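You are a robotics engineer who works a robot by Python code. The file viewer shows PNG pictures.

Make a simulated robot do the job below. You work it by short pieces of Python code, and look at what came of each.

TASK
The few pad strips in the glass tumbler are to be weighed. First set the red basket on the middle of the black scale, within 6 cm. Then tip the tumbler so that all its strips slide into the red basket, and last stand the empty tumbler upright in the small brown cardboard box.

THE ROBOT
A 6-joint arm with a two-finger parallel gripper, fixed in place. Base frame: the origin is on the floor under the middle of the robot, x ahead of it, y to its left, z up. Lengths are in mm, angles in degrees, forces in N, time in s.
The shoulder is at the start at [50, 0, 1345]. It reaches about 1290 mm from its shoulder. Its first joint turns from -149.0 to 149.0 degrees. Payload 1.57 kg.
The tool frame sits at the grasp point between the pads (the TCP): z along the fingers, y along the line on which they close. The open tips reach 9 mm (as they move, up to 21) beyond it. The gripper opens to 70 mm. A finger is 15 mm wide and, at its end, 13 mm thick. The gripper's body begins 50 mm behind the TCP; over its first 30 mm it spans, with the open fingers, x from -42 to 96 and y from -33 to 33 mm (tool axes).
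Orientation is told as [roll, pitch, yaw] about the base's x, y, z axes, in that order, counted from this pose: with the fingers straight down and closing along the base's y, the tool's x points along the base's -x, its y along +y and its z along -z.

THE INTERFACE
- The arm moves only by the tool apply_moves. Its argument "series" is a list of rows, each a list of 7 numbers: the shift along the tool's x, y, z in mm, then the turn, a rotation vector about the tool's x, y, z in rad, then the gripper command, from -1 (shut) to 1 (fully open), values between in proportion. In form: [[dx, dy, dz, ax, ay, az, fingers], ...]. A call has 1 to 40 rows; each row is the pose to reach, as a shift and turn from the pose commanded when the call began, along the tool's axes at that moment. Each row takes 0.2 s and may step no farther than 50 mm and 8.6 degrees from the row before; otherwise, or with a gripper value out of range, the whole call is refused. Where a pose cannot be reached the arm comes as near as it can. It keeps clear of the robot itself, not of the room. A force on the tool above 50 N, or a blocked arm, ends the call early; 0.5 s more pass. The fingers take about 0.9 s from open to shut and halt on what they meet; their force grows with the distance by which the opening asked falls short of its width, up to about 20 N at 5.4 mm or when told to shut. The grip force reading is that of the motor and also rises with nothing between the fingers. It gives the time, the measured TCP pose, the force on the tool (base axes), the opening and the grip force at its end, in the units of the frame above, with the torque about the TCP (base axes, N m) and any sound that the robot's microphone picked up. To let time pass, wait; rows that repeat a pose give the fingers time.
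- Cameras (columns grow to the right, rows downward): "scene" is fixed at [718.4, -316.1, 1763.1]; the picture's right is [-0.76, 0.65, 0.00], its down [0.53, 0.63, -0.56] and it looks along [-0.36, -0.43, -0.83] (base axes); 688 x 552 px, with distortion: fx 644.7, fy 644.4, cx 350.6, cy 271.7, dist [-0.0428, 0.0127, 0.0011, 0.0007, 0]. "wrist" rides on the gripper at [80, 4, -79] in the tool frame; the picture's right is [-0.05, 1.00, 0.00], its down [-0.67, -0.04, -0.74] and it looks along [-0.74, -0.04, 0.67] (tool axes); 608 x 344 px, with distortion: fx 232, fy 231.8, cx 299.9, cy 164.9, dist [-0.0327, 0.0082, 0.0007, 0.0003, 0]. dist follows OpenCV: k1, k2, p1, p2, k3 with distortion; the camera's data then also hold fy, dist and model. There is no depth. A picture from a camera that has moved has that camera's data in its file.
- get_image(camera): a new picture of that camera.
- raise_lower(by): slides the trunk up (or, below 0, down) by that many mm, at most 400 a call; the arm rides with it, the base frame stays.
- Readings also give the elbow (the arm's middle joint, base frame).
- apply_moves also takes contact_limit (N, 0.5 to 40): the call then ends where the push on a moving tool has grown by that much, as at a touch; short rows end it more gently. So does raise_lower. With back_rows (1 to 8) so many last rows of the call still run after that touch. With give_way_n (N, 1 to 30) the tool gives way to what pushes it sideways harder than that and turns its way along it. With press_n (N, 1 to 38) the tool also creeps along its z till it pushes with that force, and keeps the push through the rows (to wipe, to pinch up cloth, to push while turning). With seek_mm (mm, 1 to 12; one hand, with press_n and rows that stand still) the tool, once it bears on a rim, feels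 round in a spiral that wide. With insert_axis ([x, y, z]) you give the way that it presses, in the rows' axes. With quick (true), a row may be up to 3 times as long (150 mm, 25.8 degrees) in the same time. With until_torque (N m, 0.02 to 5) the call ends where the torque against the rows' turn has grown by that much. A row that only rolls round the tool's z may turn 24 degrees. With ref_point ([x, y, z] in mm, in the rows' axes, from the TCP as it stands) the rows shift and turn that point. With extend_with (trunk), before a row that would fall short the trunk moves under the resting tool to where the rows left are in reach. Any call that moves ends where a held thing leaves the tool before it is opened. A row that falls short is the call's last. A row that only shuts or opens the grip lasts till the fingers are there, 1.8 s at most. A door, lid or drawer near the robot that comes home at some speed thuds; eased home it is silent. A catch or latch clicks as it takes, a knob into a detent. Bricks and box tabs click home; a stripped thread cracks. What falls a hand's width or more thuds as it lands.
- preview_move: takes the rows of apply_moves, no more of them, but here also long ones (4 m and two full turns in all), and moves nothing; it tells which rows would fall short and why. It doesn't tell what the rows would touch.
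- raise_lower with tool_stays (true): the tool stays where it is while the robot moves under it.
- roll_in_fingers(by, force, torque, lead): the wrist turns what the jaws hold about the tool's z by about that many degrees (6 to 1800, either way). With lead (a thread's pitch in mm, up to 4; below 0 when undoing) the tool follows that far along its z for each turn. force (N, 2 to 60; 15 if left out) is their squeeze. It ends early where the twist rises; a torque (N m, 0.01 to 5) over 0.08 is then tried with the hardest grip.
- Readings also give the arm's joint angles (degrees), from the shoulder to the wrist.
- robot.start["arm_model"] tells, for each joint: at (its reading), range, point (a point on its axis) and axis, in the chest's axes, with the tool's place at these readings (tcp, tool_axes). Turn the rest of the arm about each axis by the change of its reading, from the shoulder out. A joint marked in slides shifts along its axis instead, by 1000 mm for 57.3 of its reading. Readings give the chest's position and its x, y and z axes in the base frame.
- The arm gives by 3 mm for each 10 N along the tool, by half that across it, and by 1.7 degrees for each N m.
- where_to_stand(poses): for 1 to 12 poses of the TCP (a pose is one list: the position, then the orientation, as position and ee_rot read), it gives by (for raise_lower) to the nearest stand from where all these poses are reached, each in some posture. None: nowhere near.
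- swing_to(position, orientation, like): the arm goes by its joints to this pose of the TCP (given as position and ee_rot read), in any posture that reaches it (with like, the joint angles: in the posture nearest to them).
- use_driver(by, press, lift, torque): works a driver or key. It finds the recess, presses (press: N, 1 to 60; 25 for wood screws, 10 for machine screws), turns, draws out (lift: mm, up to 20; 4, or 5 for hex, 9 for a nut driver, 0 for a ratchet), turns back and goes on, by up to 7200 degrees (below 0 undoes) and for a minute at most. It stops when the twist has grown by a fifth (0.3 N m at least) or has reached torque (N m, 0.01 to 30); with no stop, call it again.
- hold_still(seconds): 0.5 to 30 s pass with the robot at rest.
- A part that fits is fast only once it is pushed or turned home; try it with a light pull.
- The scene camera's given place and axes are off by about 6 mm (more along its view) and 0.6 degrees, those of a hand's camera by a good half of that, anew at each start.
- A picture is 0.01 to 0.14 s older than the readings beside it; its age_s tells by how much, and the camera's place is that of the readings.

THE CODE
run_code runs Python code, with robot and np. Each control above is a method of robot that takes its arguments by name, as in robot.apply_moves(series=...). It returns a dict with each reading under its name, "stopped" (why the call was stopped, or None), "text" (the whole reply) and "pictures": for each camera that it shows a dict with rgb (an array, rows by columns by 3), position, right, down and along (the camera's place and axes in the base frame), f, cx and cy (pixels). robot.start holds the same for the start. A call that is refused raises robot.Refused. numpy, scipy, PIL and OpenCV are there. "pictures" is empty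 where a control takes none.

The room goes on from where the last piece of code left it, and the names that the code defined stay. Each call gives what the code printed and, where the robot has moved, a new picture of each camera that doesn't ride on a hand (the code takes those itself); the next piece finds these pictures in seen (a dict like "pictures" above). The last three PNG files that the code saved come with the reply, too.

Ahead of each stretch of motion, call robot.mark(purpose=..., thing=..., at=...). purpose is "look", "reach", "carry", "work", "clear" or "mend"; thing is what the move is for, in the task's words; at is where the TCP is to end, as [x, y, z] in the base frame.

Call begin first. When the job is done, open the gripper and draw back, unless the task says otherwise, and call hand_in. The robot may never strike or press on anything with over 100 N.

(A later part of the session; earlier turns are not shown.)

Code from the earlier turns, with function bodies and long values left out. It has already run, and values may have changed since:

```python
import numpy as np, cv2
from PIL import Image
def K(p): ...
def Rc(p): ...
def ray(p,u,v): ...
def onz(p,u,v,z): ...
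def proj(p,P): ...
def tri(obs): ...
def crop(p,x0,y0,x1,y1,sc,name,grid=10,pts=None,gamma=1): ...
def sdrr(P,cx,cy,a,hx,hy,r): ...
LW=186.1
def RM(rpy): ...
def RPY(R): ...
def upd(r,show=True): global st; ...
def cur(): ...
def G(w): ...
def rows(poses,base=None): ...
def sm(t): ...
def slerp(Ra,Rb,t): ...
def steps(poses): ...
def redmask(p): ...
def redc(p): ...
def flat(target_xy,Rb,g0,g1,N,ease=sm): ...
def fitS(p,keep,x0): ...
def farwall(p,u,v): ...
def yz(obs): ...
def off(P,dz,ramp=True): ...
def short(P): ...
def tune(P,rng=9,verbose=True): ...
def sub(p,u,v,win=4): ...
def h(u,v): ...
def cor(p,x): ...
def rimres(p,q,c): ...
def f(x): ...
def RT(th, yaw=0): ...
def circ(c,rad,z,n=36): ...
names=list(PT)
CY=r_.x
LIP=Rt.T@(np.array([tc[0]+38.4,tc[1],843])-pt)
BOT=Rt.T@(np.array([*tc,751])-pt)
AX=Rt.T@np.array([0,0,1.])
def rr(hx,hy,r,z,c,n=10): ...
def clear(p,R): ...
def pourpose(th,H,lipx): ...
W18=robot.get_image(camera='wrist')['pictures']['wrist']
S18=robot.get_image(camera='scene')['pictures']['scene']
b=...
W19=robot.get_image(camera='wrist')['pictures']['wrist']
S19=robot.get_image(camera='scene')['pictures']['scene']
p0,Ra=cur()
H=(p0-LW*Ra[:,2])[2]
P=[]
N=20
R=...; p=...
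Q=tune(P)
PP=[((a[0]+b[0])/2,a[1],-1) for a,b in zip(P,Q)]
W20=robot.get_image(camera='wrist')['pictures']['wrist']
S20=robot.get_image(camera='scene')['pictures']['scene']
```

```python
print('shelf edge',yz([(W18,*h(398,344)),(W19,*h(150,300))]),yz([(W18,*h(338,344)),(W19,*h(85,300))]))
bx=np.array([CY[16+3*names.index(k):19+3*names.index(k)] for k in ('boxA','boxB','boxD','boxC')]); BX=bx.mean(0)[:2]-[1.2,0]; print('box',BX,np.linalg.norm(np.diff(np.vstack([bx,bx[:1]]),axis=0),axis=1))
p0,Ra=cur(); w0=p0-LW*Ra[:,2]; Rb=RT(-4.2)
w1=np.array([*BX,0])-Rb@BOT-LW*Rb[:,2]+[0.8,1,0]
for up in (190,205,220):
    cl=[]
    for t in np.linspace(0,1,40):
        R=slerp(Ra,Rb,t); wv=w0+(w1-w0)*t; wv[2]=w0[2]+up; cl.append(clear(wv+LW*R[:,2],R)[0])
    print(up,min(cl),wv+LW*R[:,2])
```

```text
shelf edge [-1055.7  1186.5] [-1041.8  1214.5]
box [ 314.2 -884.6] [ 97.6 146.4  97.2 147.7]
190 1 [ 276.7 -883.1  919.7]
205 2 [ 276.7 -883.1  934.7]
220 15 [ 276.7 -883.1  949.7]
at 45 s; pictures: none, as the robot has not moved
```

```python
robot.mark(purpose='carry',thing='empty tumbler',at=[276.7,-883.1,840])
r=upd(robot.raise_lower(by=235),False); assert r['stopped'] is None
S21=robot.get_image(camera='scene')['pictures']['scene']
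p0,Ra=cur(); z=r['chest position'][2]+0.2+LW*Rb[2,2]; print(z,(p0-LW*Ra[:,2])[2]+LW*Rb[2,2])
r=upd(robot.swing_to(position=[276.7,-883.1,float(z)],orientation=RPY(Rb).tolist(),like=[76,0,12,12,4,-89,14]))
W22=robot.get_image(camera='wrist')['pictures']['wrist']; S22=robot.get_image(camera='scene')['pictures']['scene']
p,R=cur(); b=p+R@BOT; print('bottom',b,R@AX*100)
crop(cor(W22,CY),150,0,480,240,4,'w.png',pts=np.vstack([bx,circ(b,37,800)]))
crop(S21,320,100,490,250,7,'a.png')
```

```text
963.8997757885284 964.1071026318907
Traceback (most recent call last):
  File "code33", line 6, in <module>
    r=upd(robot.swing_to(position=[276.7,-883.1,float(z)],orientation=RPY(Rb).tolist(),like=[76,0,12,12,4,-89,14]))
          ~~~~~~~~~~~~~~^^^^^^^^^^^^^^^^^^^^^^^^^^^^^^^^^^^^^^^^^^^^^^^^^^^^^^^^^^^^^^^^^^^^^^^^^^^^^^^^^^^^^^^^^^
Refused: it found no way there; nothing moved
at 48 s; pictures: scene
```

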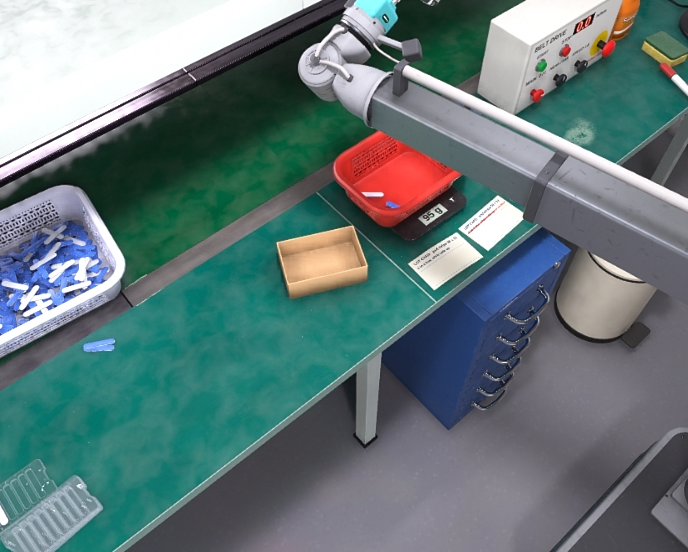

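```python
P=flat([276.7,-883.1],Rb,-1,-1,24); Q=tune(P); PP=[((a[0]+b[0])/2,a[1],-1) for a,b in zip(P,Q)]
print(steps(PP),short(PP),min(clear(p,R)[0] for p,R,g in PP)); assert not short(PP) and min(clear(p,R)[0] for p,R,g in PP)>20
robot.mark(purpose='carry',thing='empty tumbler',at=[276.7,-883.1,840])
r=upd(robot.apply_moves(series=rows(PP)))
W22=robot.get_image(camera='wrist')['pictures']['wrist']; S22=robot.get_image(camera='scene')['pictures']['scene']
p,R=cur(); b=p+R@BOT; print('bottom',b,R@AX*100)
crop(cor(W22,CY),60,0,480,240,3,'w.png',pts=np.vstack([bx,circ(b,37,800)]),grid=20)
crop(S21,320,100,490,250,7,'a.png')
```

```text
trim [ 0.5  1.5  0.   0.   1.   1.   0.5  0.   1.   0.   0.   0.  -0.5 -1.5
 -1.5 -2.  -2.  -1.5 -1.  -0.5 -1.  -1.  -1.  -1. ] band [ 8 10  7  7  7  7  6  7  7  7  7  7  6  6  6  7  5  4  5  4  5  5  5  5]
(np.float64(26.4), np.float64(7.9)) [] 31
clock: 53.7
position: [276.4, -883.1, 965.0]
ee_rot: [4.1, -0.2, -89.9]
ft_force: [-0.3, 0.9, -2.5]
ft_torque: [-0.01, 0.07, -0.02]
gripper_width: 4.9
grip_force: 18.6
joint angles: [76.4, 0.0, 12.3, 12.3, 3.9, -88.8, 13.5]
elbow: [242.4, -785.0, 1150.2]
joints allow a turn about the tool's z of: [150.0, -180.0]
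trunk travel left (down, up): [-646.0, 324.0]
chest position: [-0.2, -0.3, 1150.4]
chest axes: [[1.0, 0.0, 0.0], [0.0, 1.0, 0.0003], [0.0, -0.0003, 1.0]]
bottom [ 314.6 -883.9  879.2] [ -0.5   0.2 100. ]
at 54 s; pictures: scene, w.png, a.png
```

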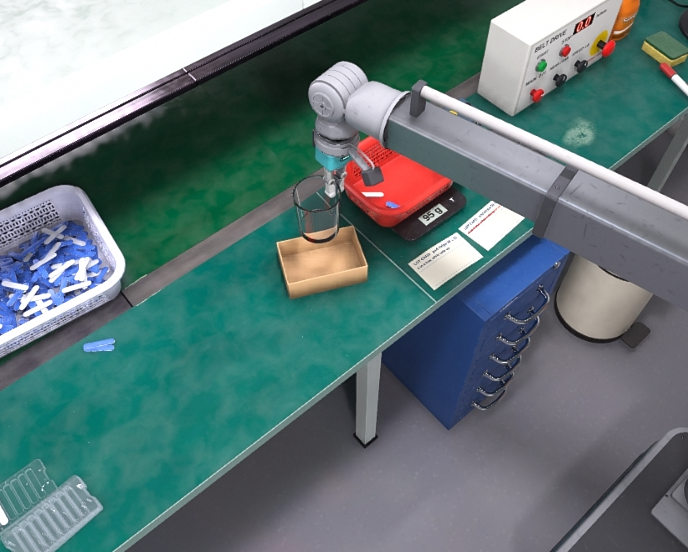

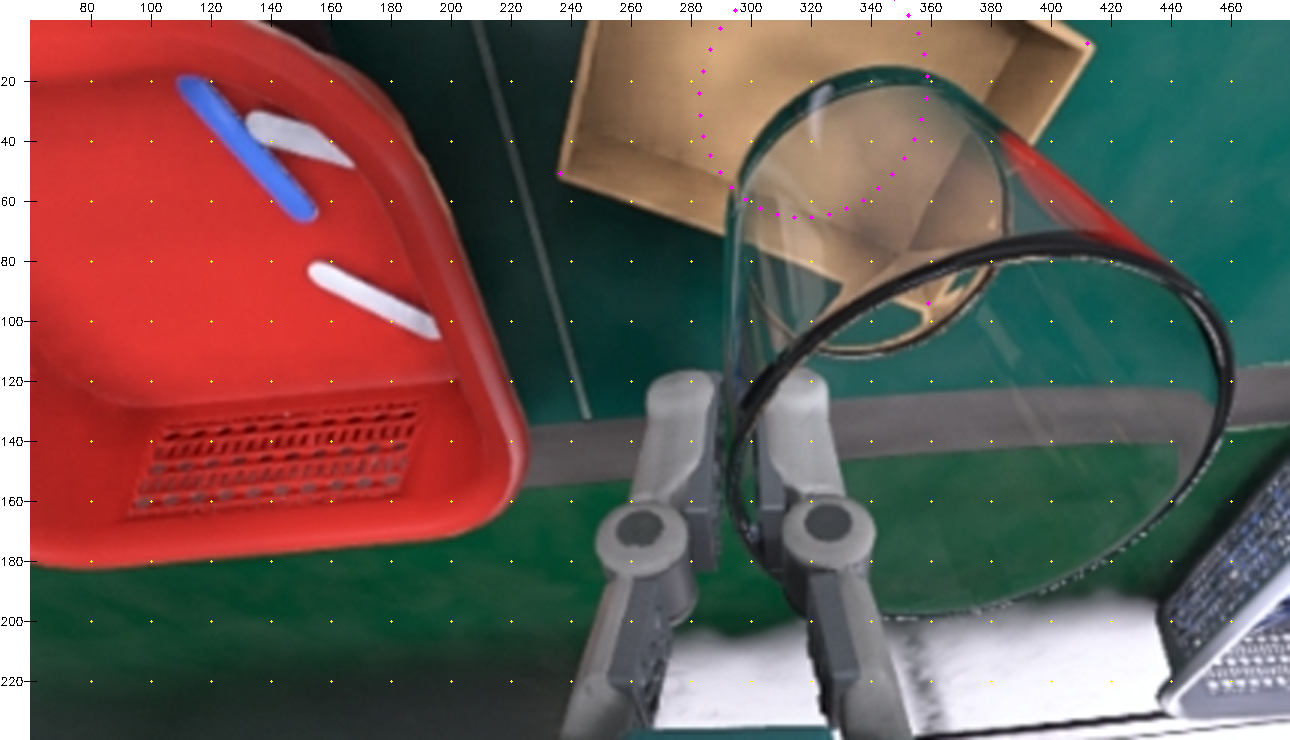

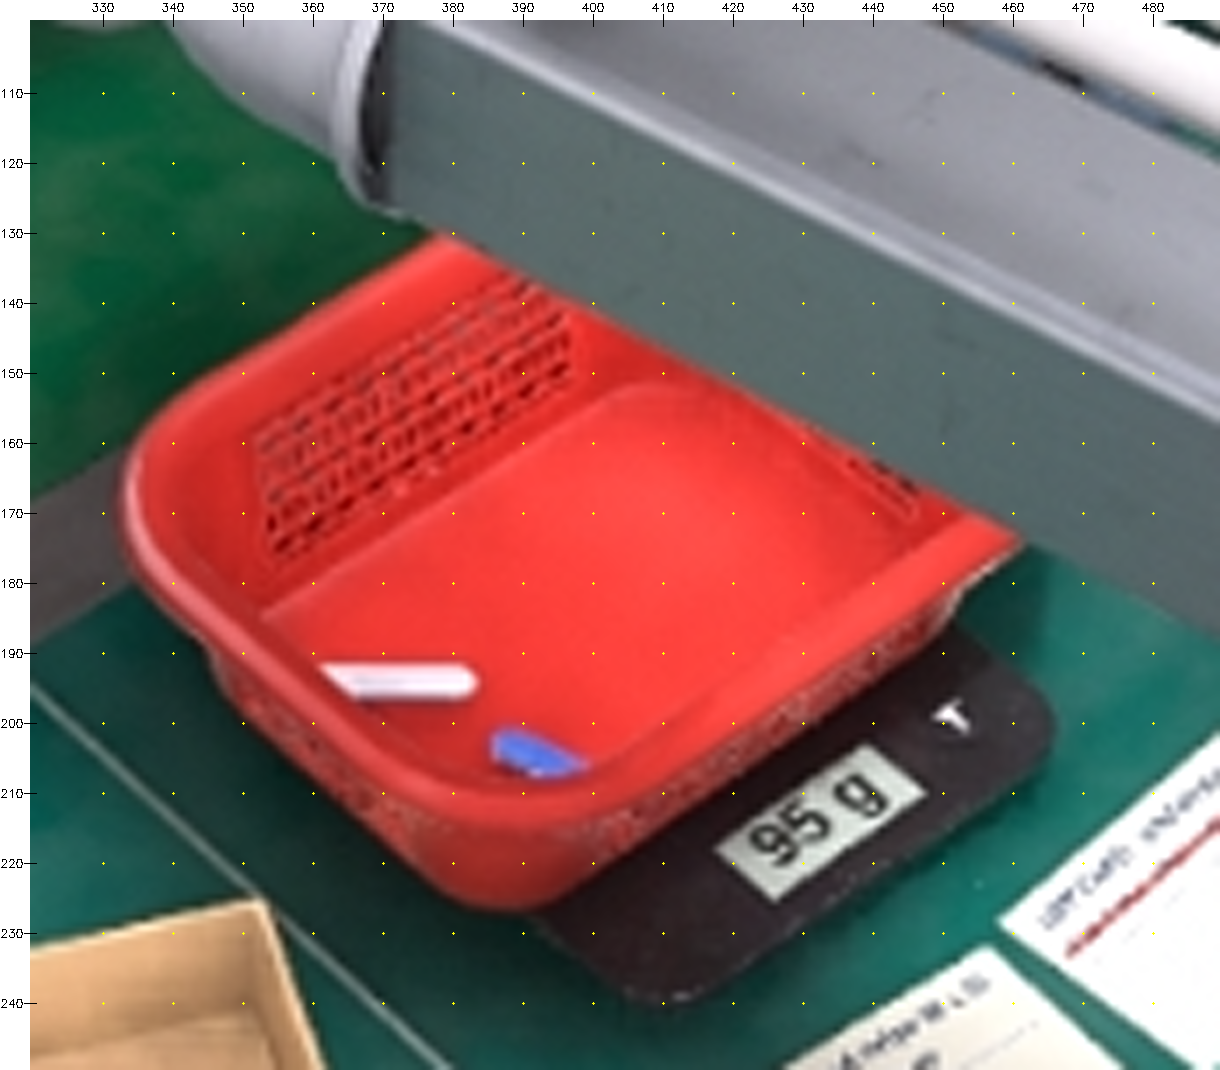

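```python
robot.mark(purpose='carry',thing='empty tumbler',at=[276.5,-883,839])
r=upd(robot.raise_lower(by=-112),False); print(r['position'],r['ft_force'])
if r['stopped'] is None and r['ft_force'][2]<-1:
    r=upd(robot.raise_lower(by=-20,contact_limit=2.5))
W23=robot.get_image(camera='wrist')['pictures']['wrist']
Image.fromarray(W23['rgb']).resize((1216,688),Image.LANCZOS).save('w.png')
```

```text
[276.1, -882.8, 853.3] [0.5, 0.7, -2.9]
clock: 57.1
position: [275.5, -883.8, 842.7]
ee_rot: [4.0, -0.2, -89.9]
ft_force: [-0.2, 0.2, -2.8]
ft_torque: [0.0, 0.11, -0.04]
gripper_width: 4.9
grip_force: 19.1
joint angles: [76.4, 0.0, 12.2, 12.2, 3.9, -88.9, 13.5]
elbow: [238.1, -785.5, 1027.3]
trunk travel left (down, up): [-522.0, 448.0]
chest position: [-0.5, -0.2, 1028.4]
chest axes: [[1.0, 0.0, 0.0001], [0.0, 1.0, 0.0001], [-0.0001, -0.0001, 1.0]]
stopped: the force on the tool changed by as much as was asked; the commanded pose is now the measured one
at 57 s; pictures: scene, w.png
```

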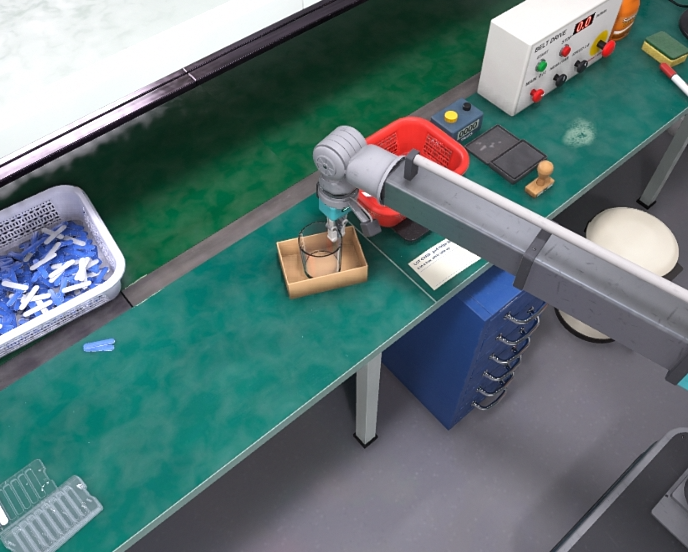

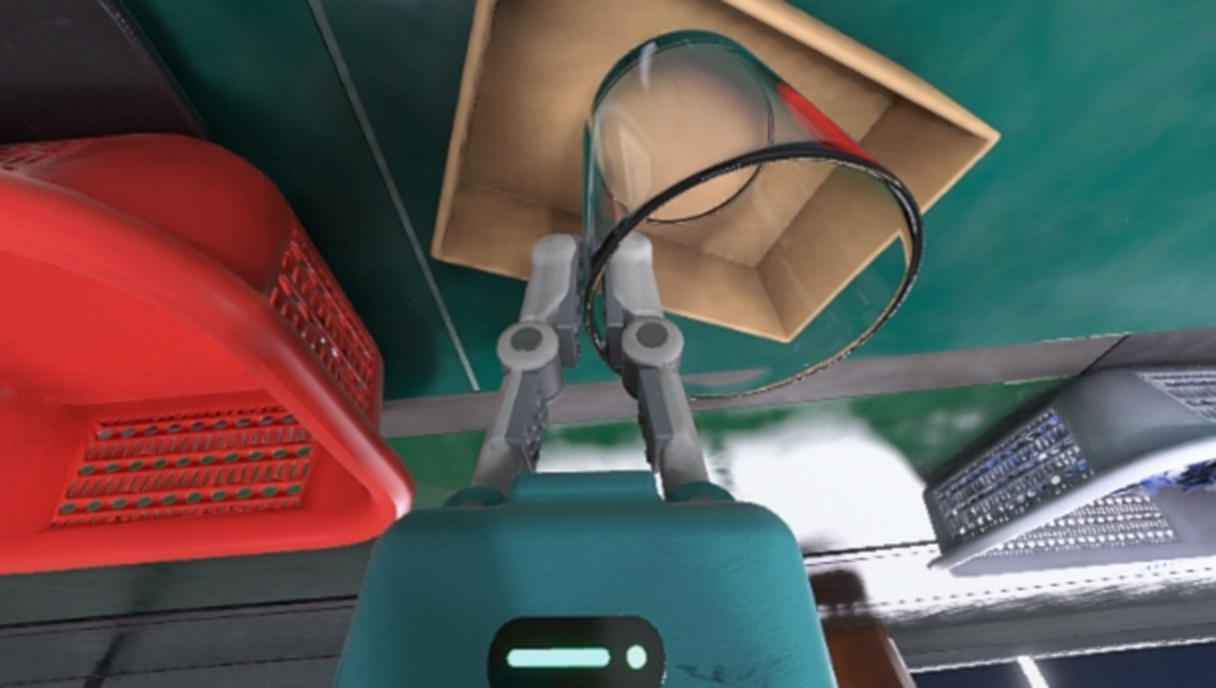

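```python
robot.mark(purpose='carry',thing='empty tumbler',at=[275.5,-883.8,839.7])
r=upd(robot.raise_lower(by=-3),False); print(r['position'],r['ft_force'])
robot.mark(purpose='clear',thing='empty tumbler',at=[275.5,-883.8,1000])
r=upd(robot.apply_moves(series=[[0,0,0,0,0,0,G(36)]]))
W24=robot.get_image(camera='wrist')['pictures']['wrist']
if r['gripper_width']>30 and r['stopped'] is None:
    r=upd(robot.raise_lower(by=160))
W25=robot.get_image(camera='wrist')['pictures']['wrist']; S25=robot.get_image(camera='scene')['pictures']['scene']
Image.fromarray(np.vstack([W24['rgb'],W25['rgb']])).resize((1216,1376),Image.LANCZOS).save('w.png')
crop(S25,260,110,500,330,6,'a.png')
```

```text
[275.2, -882.5, 840.8] [-1.1, -0.7, 12.7]
clock: 59.5
position: [276.7, -882.2, 840.0]
ee_rot: [4.2, -0.2, -89.9]
ft_force: [-0.1, 0.3, 0.6]
mean force: [-0.35, -0.14, -0.07]
ft_torque: [0.01, 0.01, 0.02]
gripper_width: 36.1
grip_force: 0.2
joint angles: [76.4, 0.0, 12.3, 12.3, 3.9, -88.9, 13.4]
elbow: [239.2, -784.6, 1024.4]
joints allow a turn about the tool's z of: [150.0, -180.0]
trunk travel left (down, up): [-521.0, 449.0]
chest position: [-0.4, 0.0, 1025.0]
chest axes: [[1.0, 0.0, 0.0], [0.0, 1.0, 0.0001], [0.0, -0.0001, 1.0]]
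clock: 61.7
position: [276.8, -884.9, 1000.8]
ee_rot: [4.2, -0.2, -89.9]
ft_force: [-0.3, 0.2, 0.2]
ft_torque: [0.01, -0.02, 0.01]
gripper_width: 36.1
grip_force: 0.1
joint angles: [76.4, 0.0, 12.3, 12.3, 3.9, -88.9, 13.4]
elbow: [238.3, -786.1, 1187.6]
trunk travel left (down, up): [-681.0, 289.0]
chest position: [-0.4, -0.8, 1187.3]
chest axes: [[1.0, 0.0, 0.0001], [0.0, 1.0, 0.0], [-0.0001, 0.0, 1.0]]
at 62 s; pictures: scene, w.png, a.png
```

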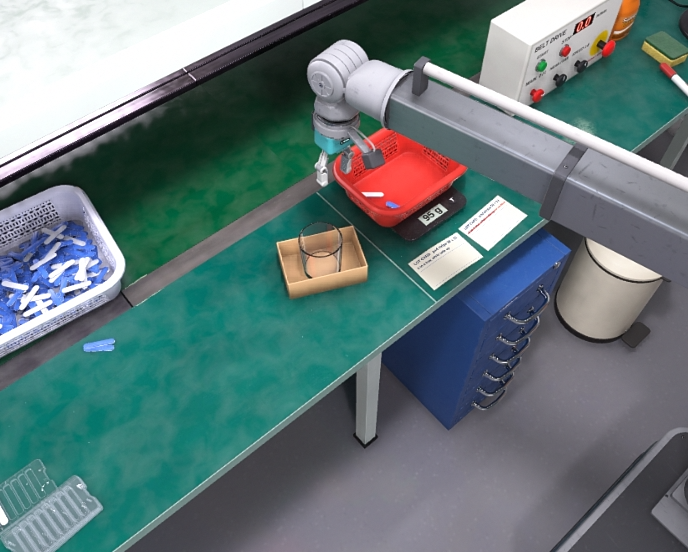

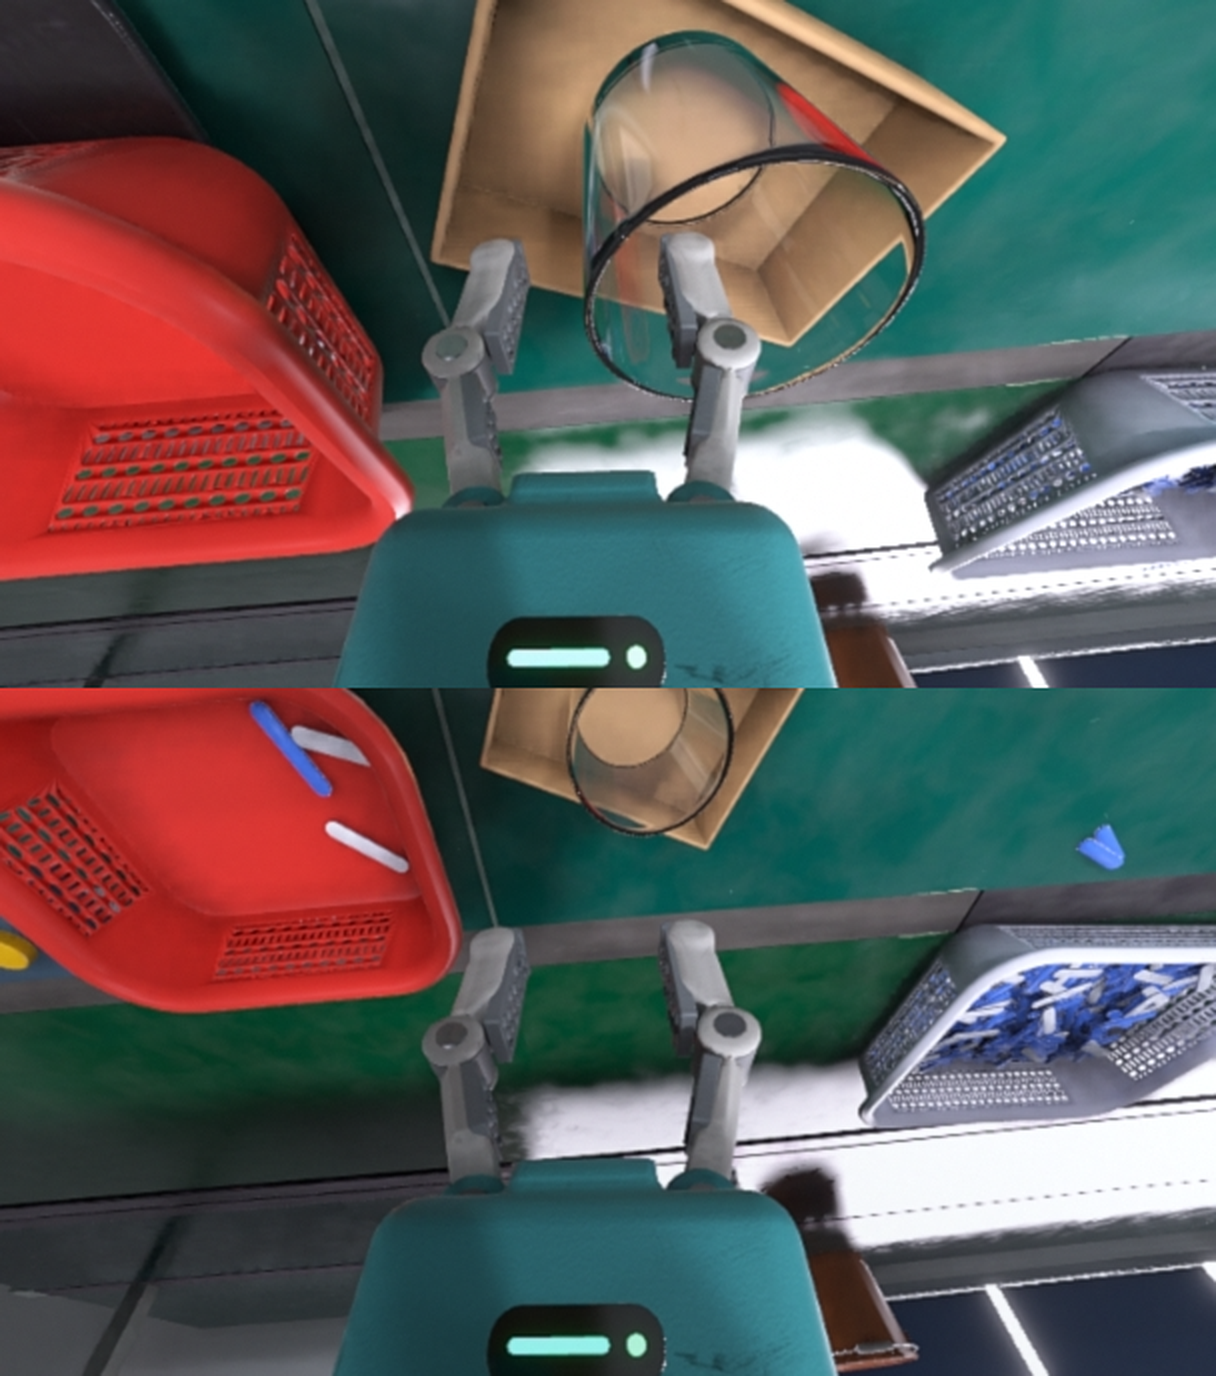

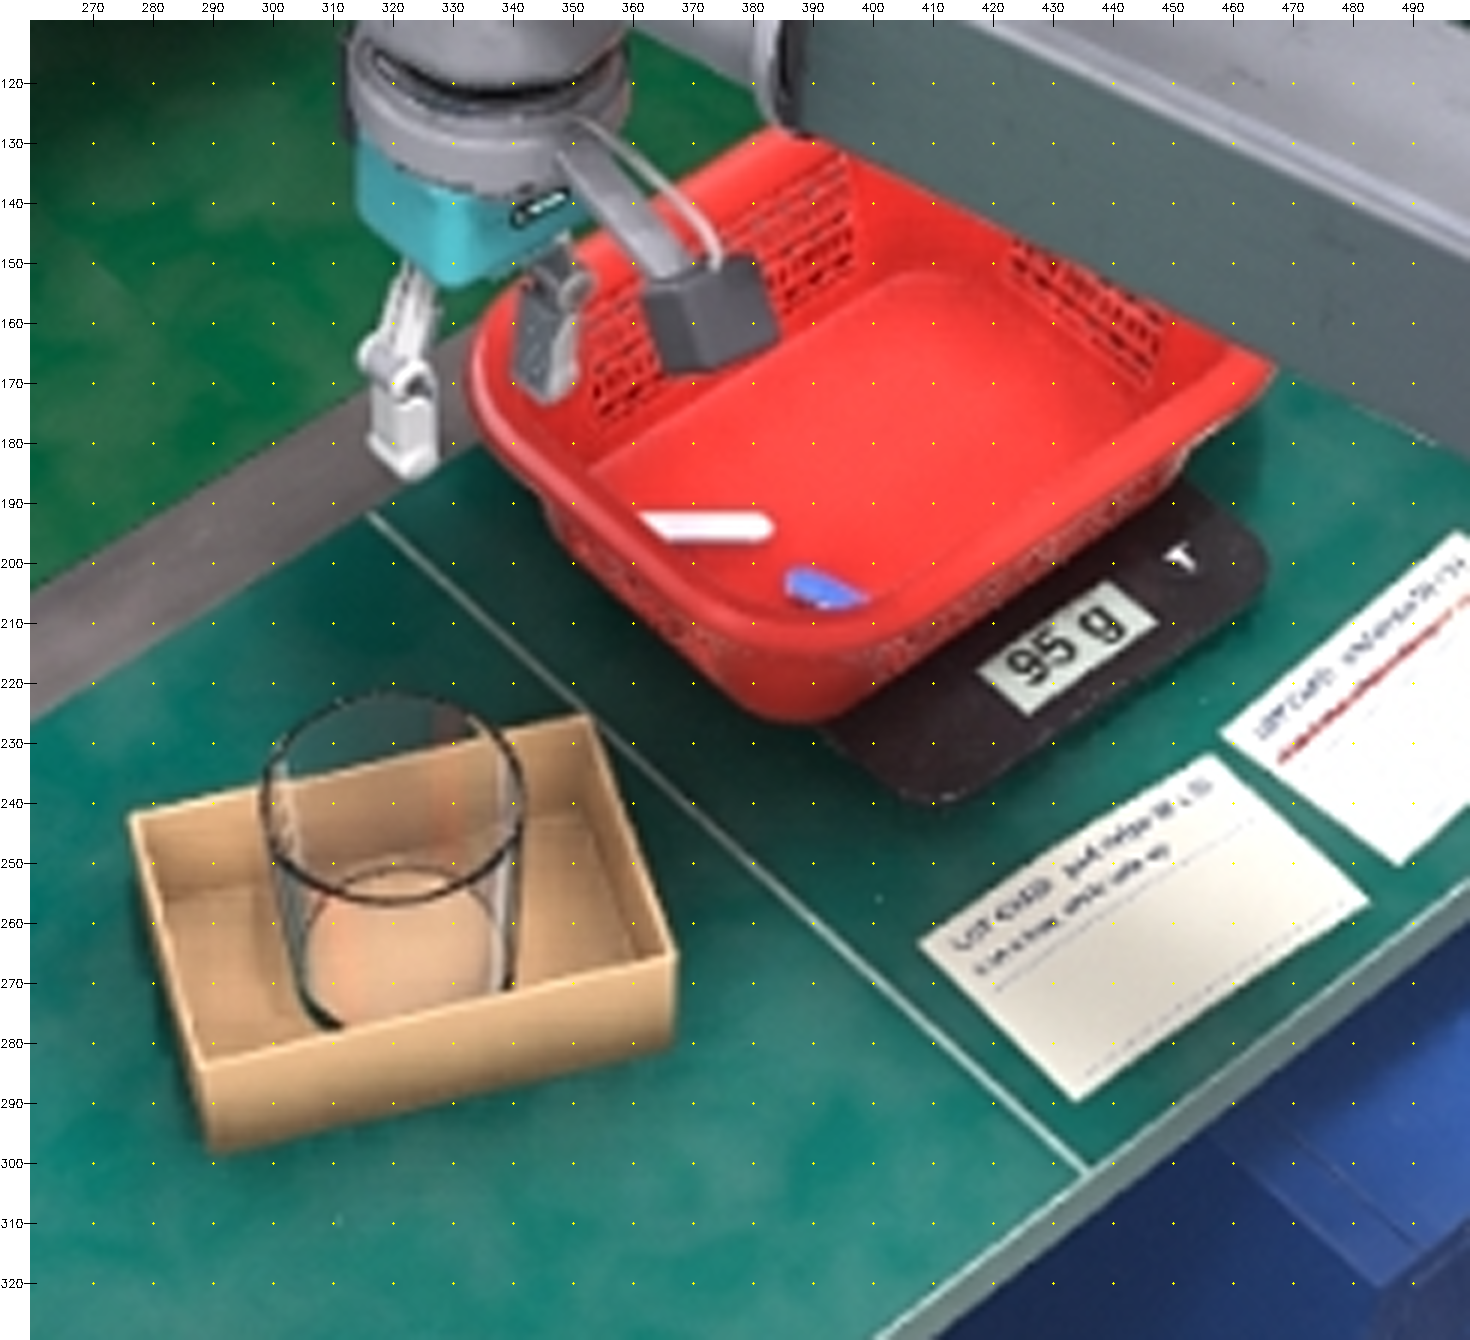

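Request:
hand_in()

```text
Handed in.
```

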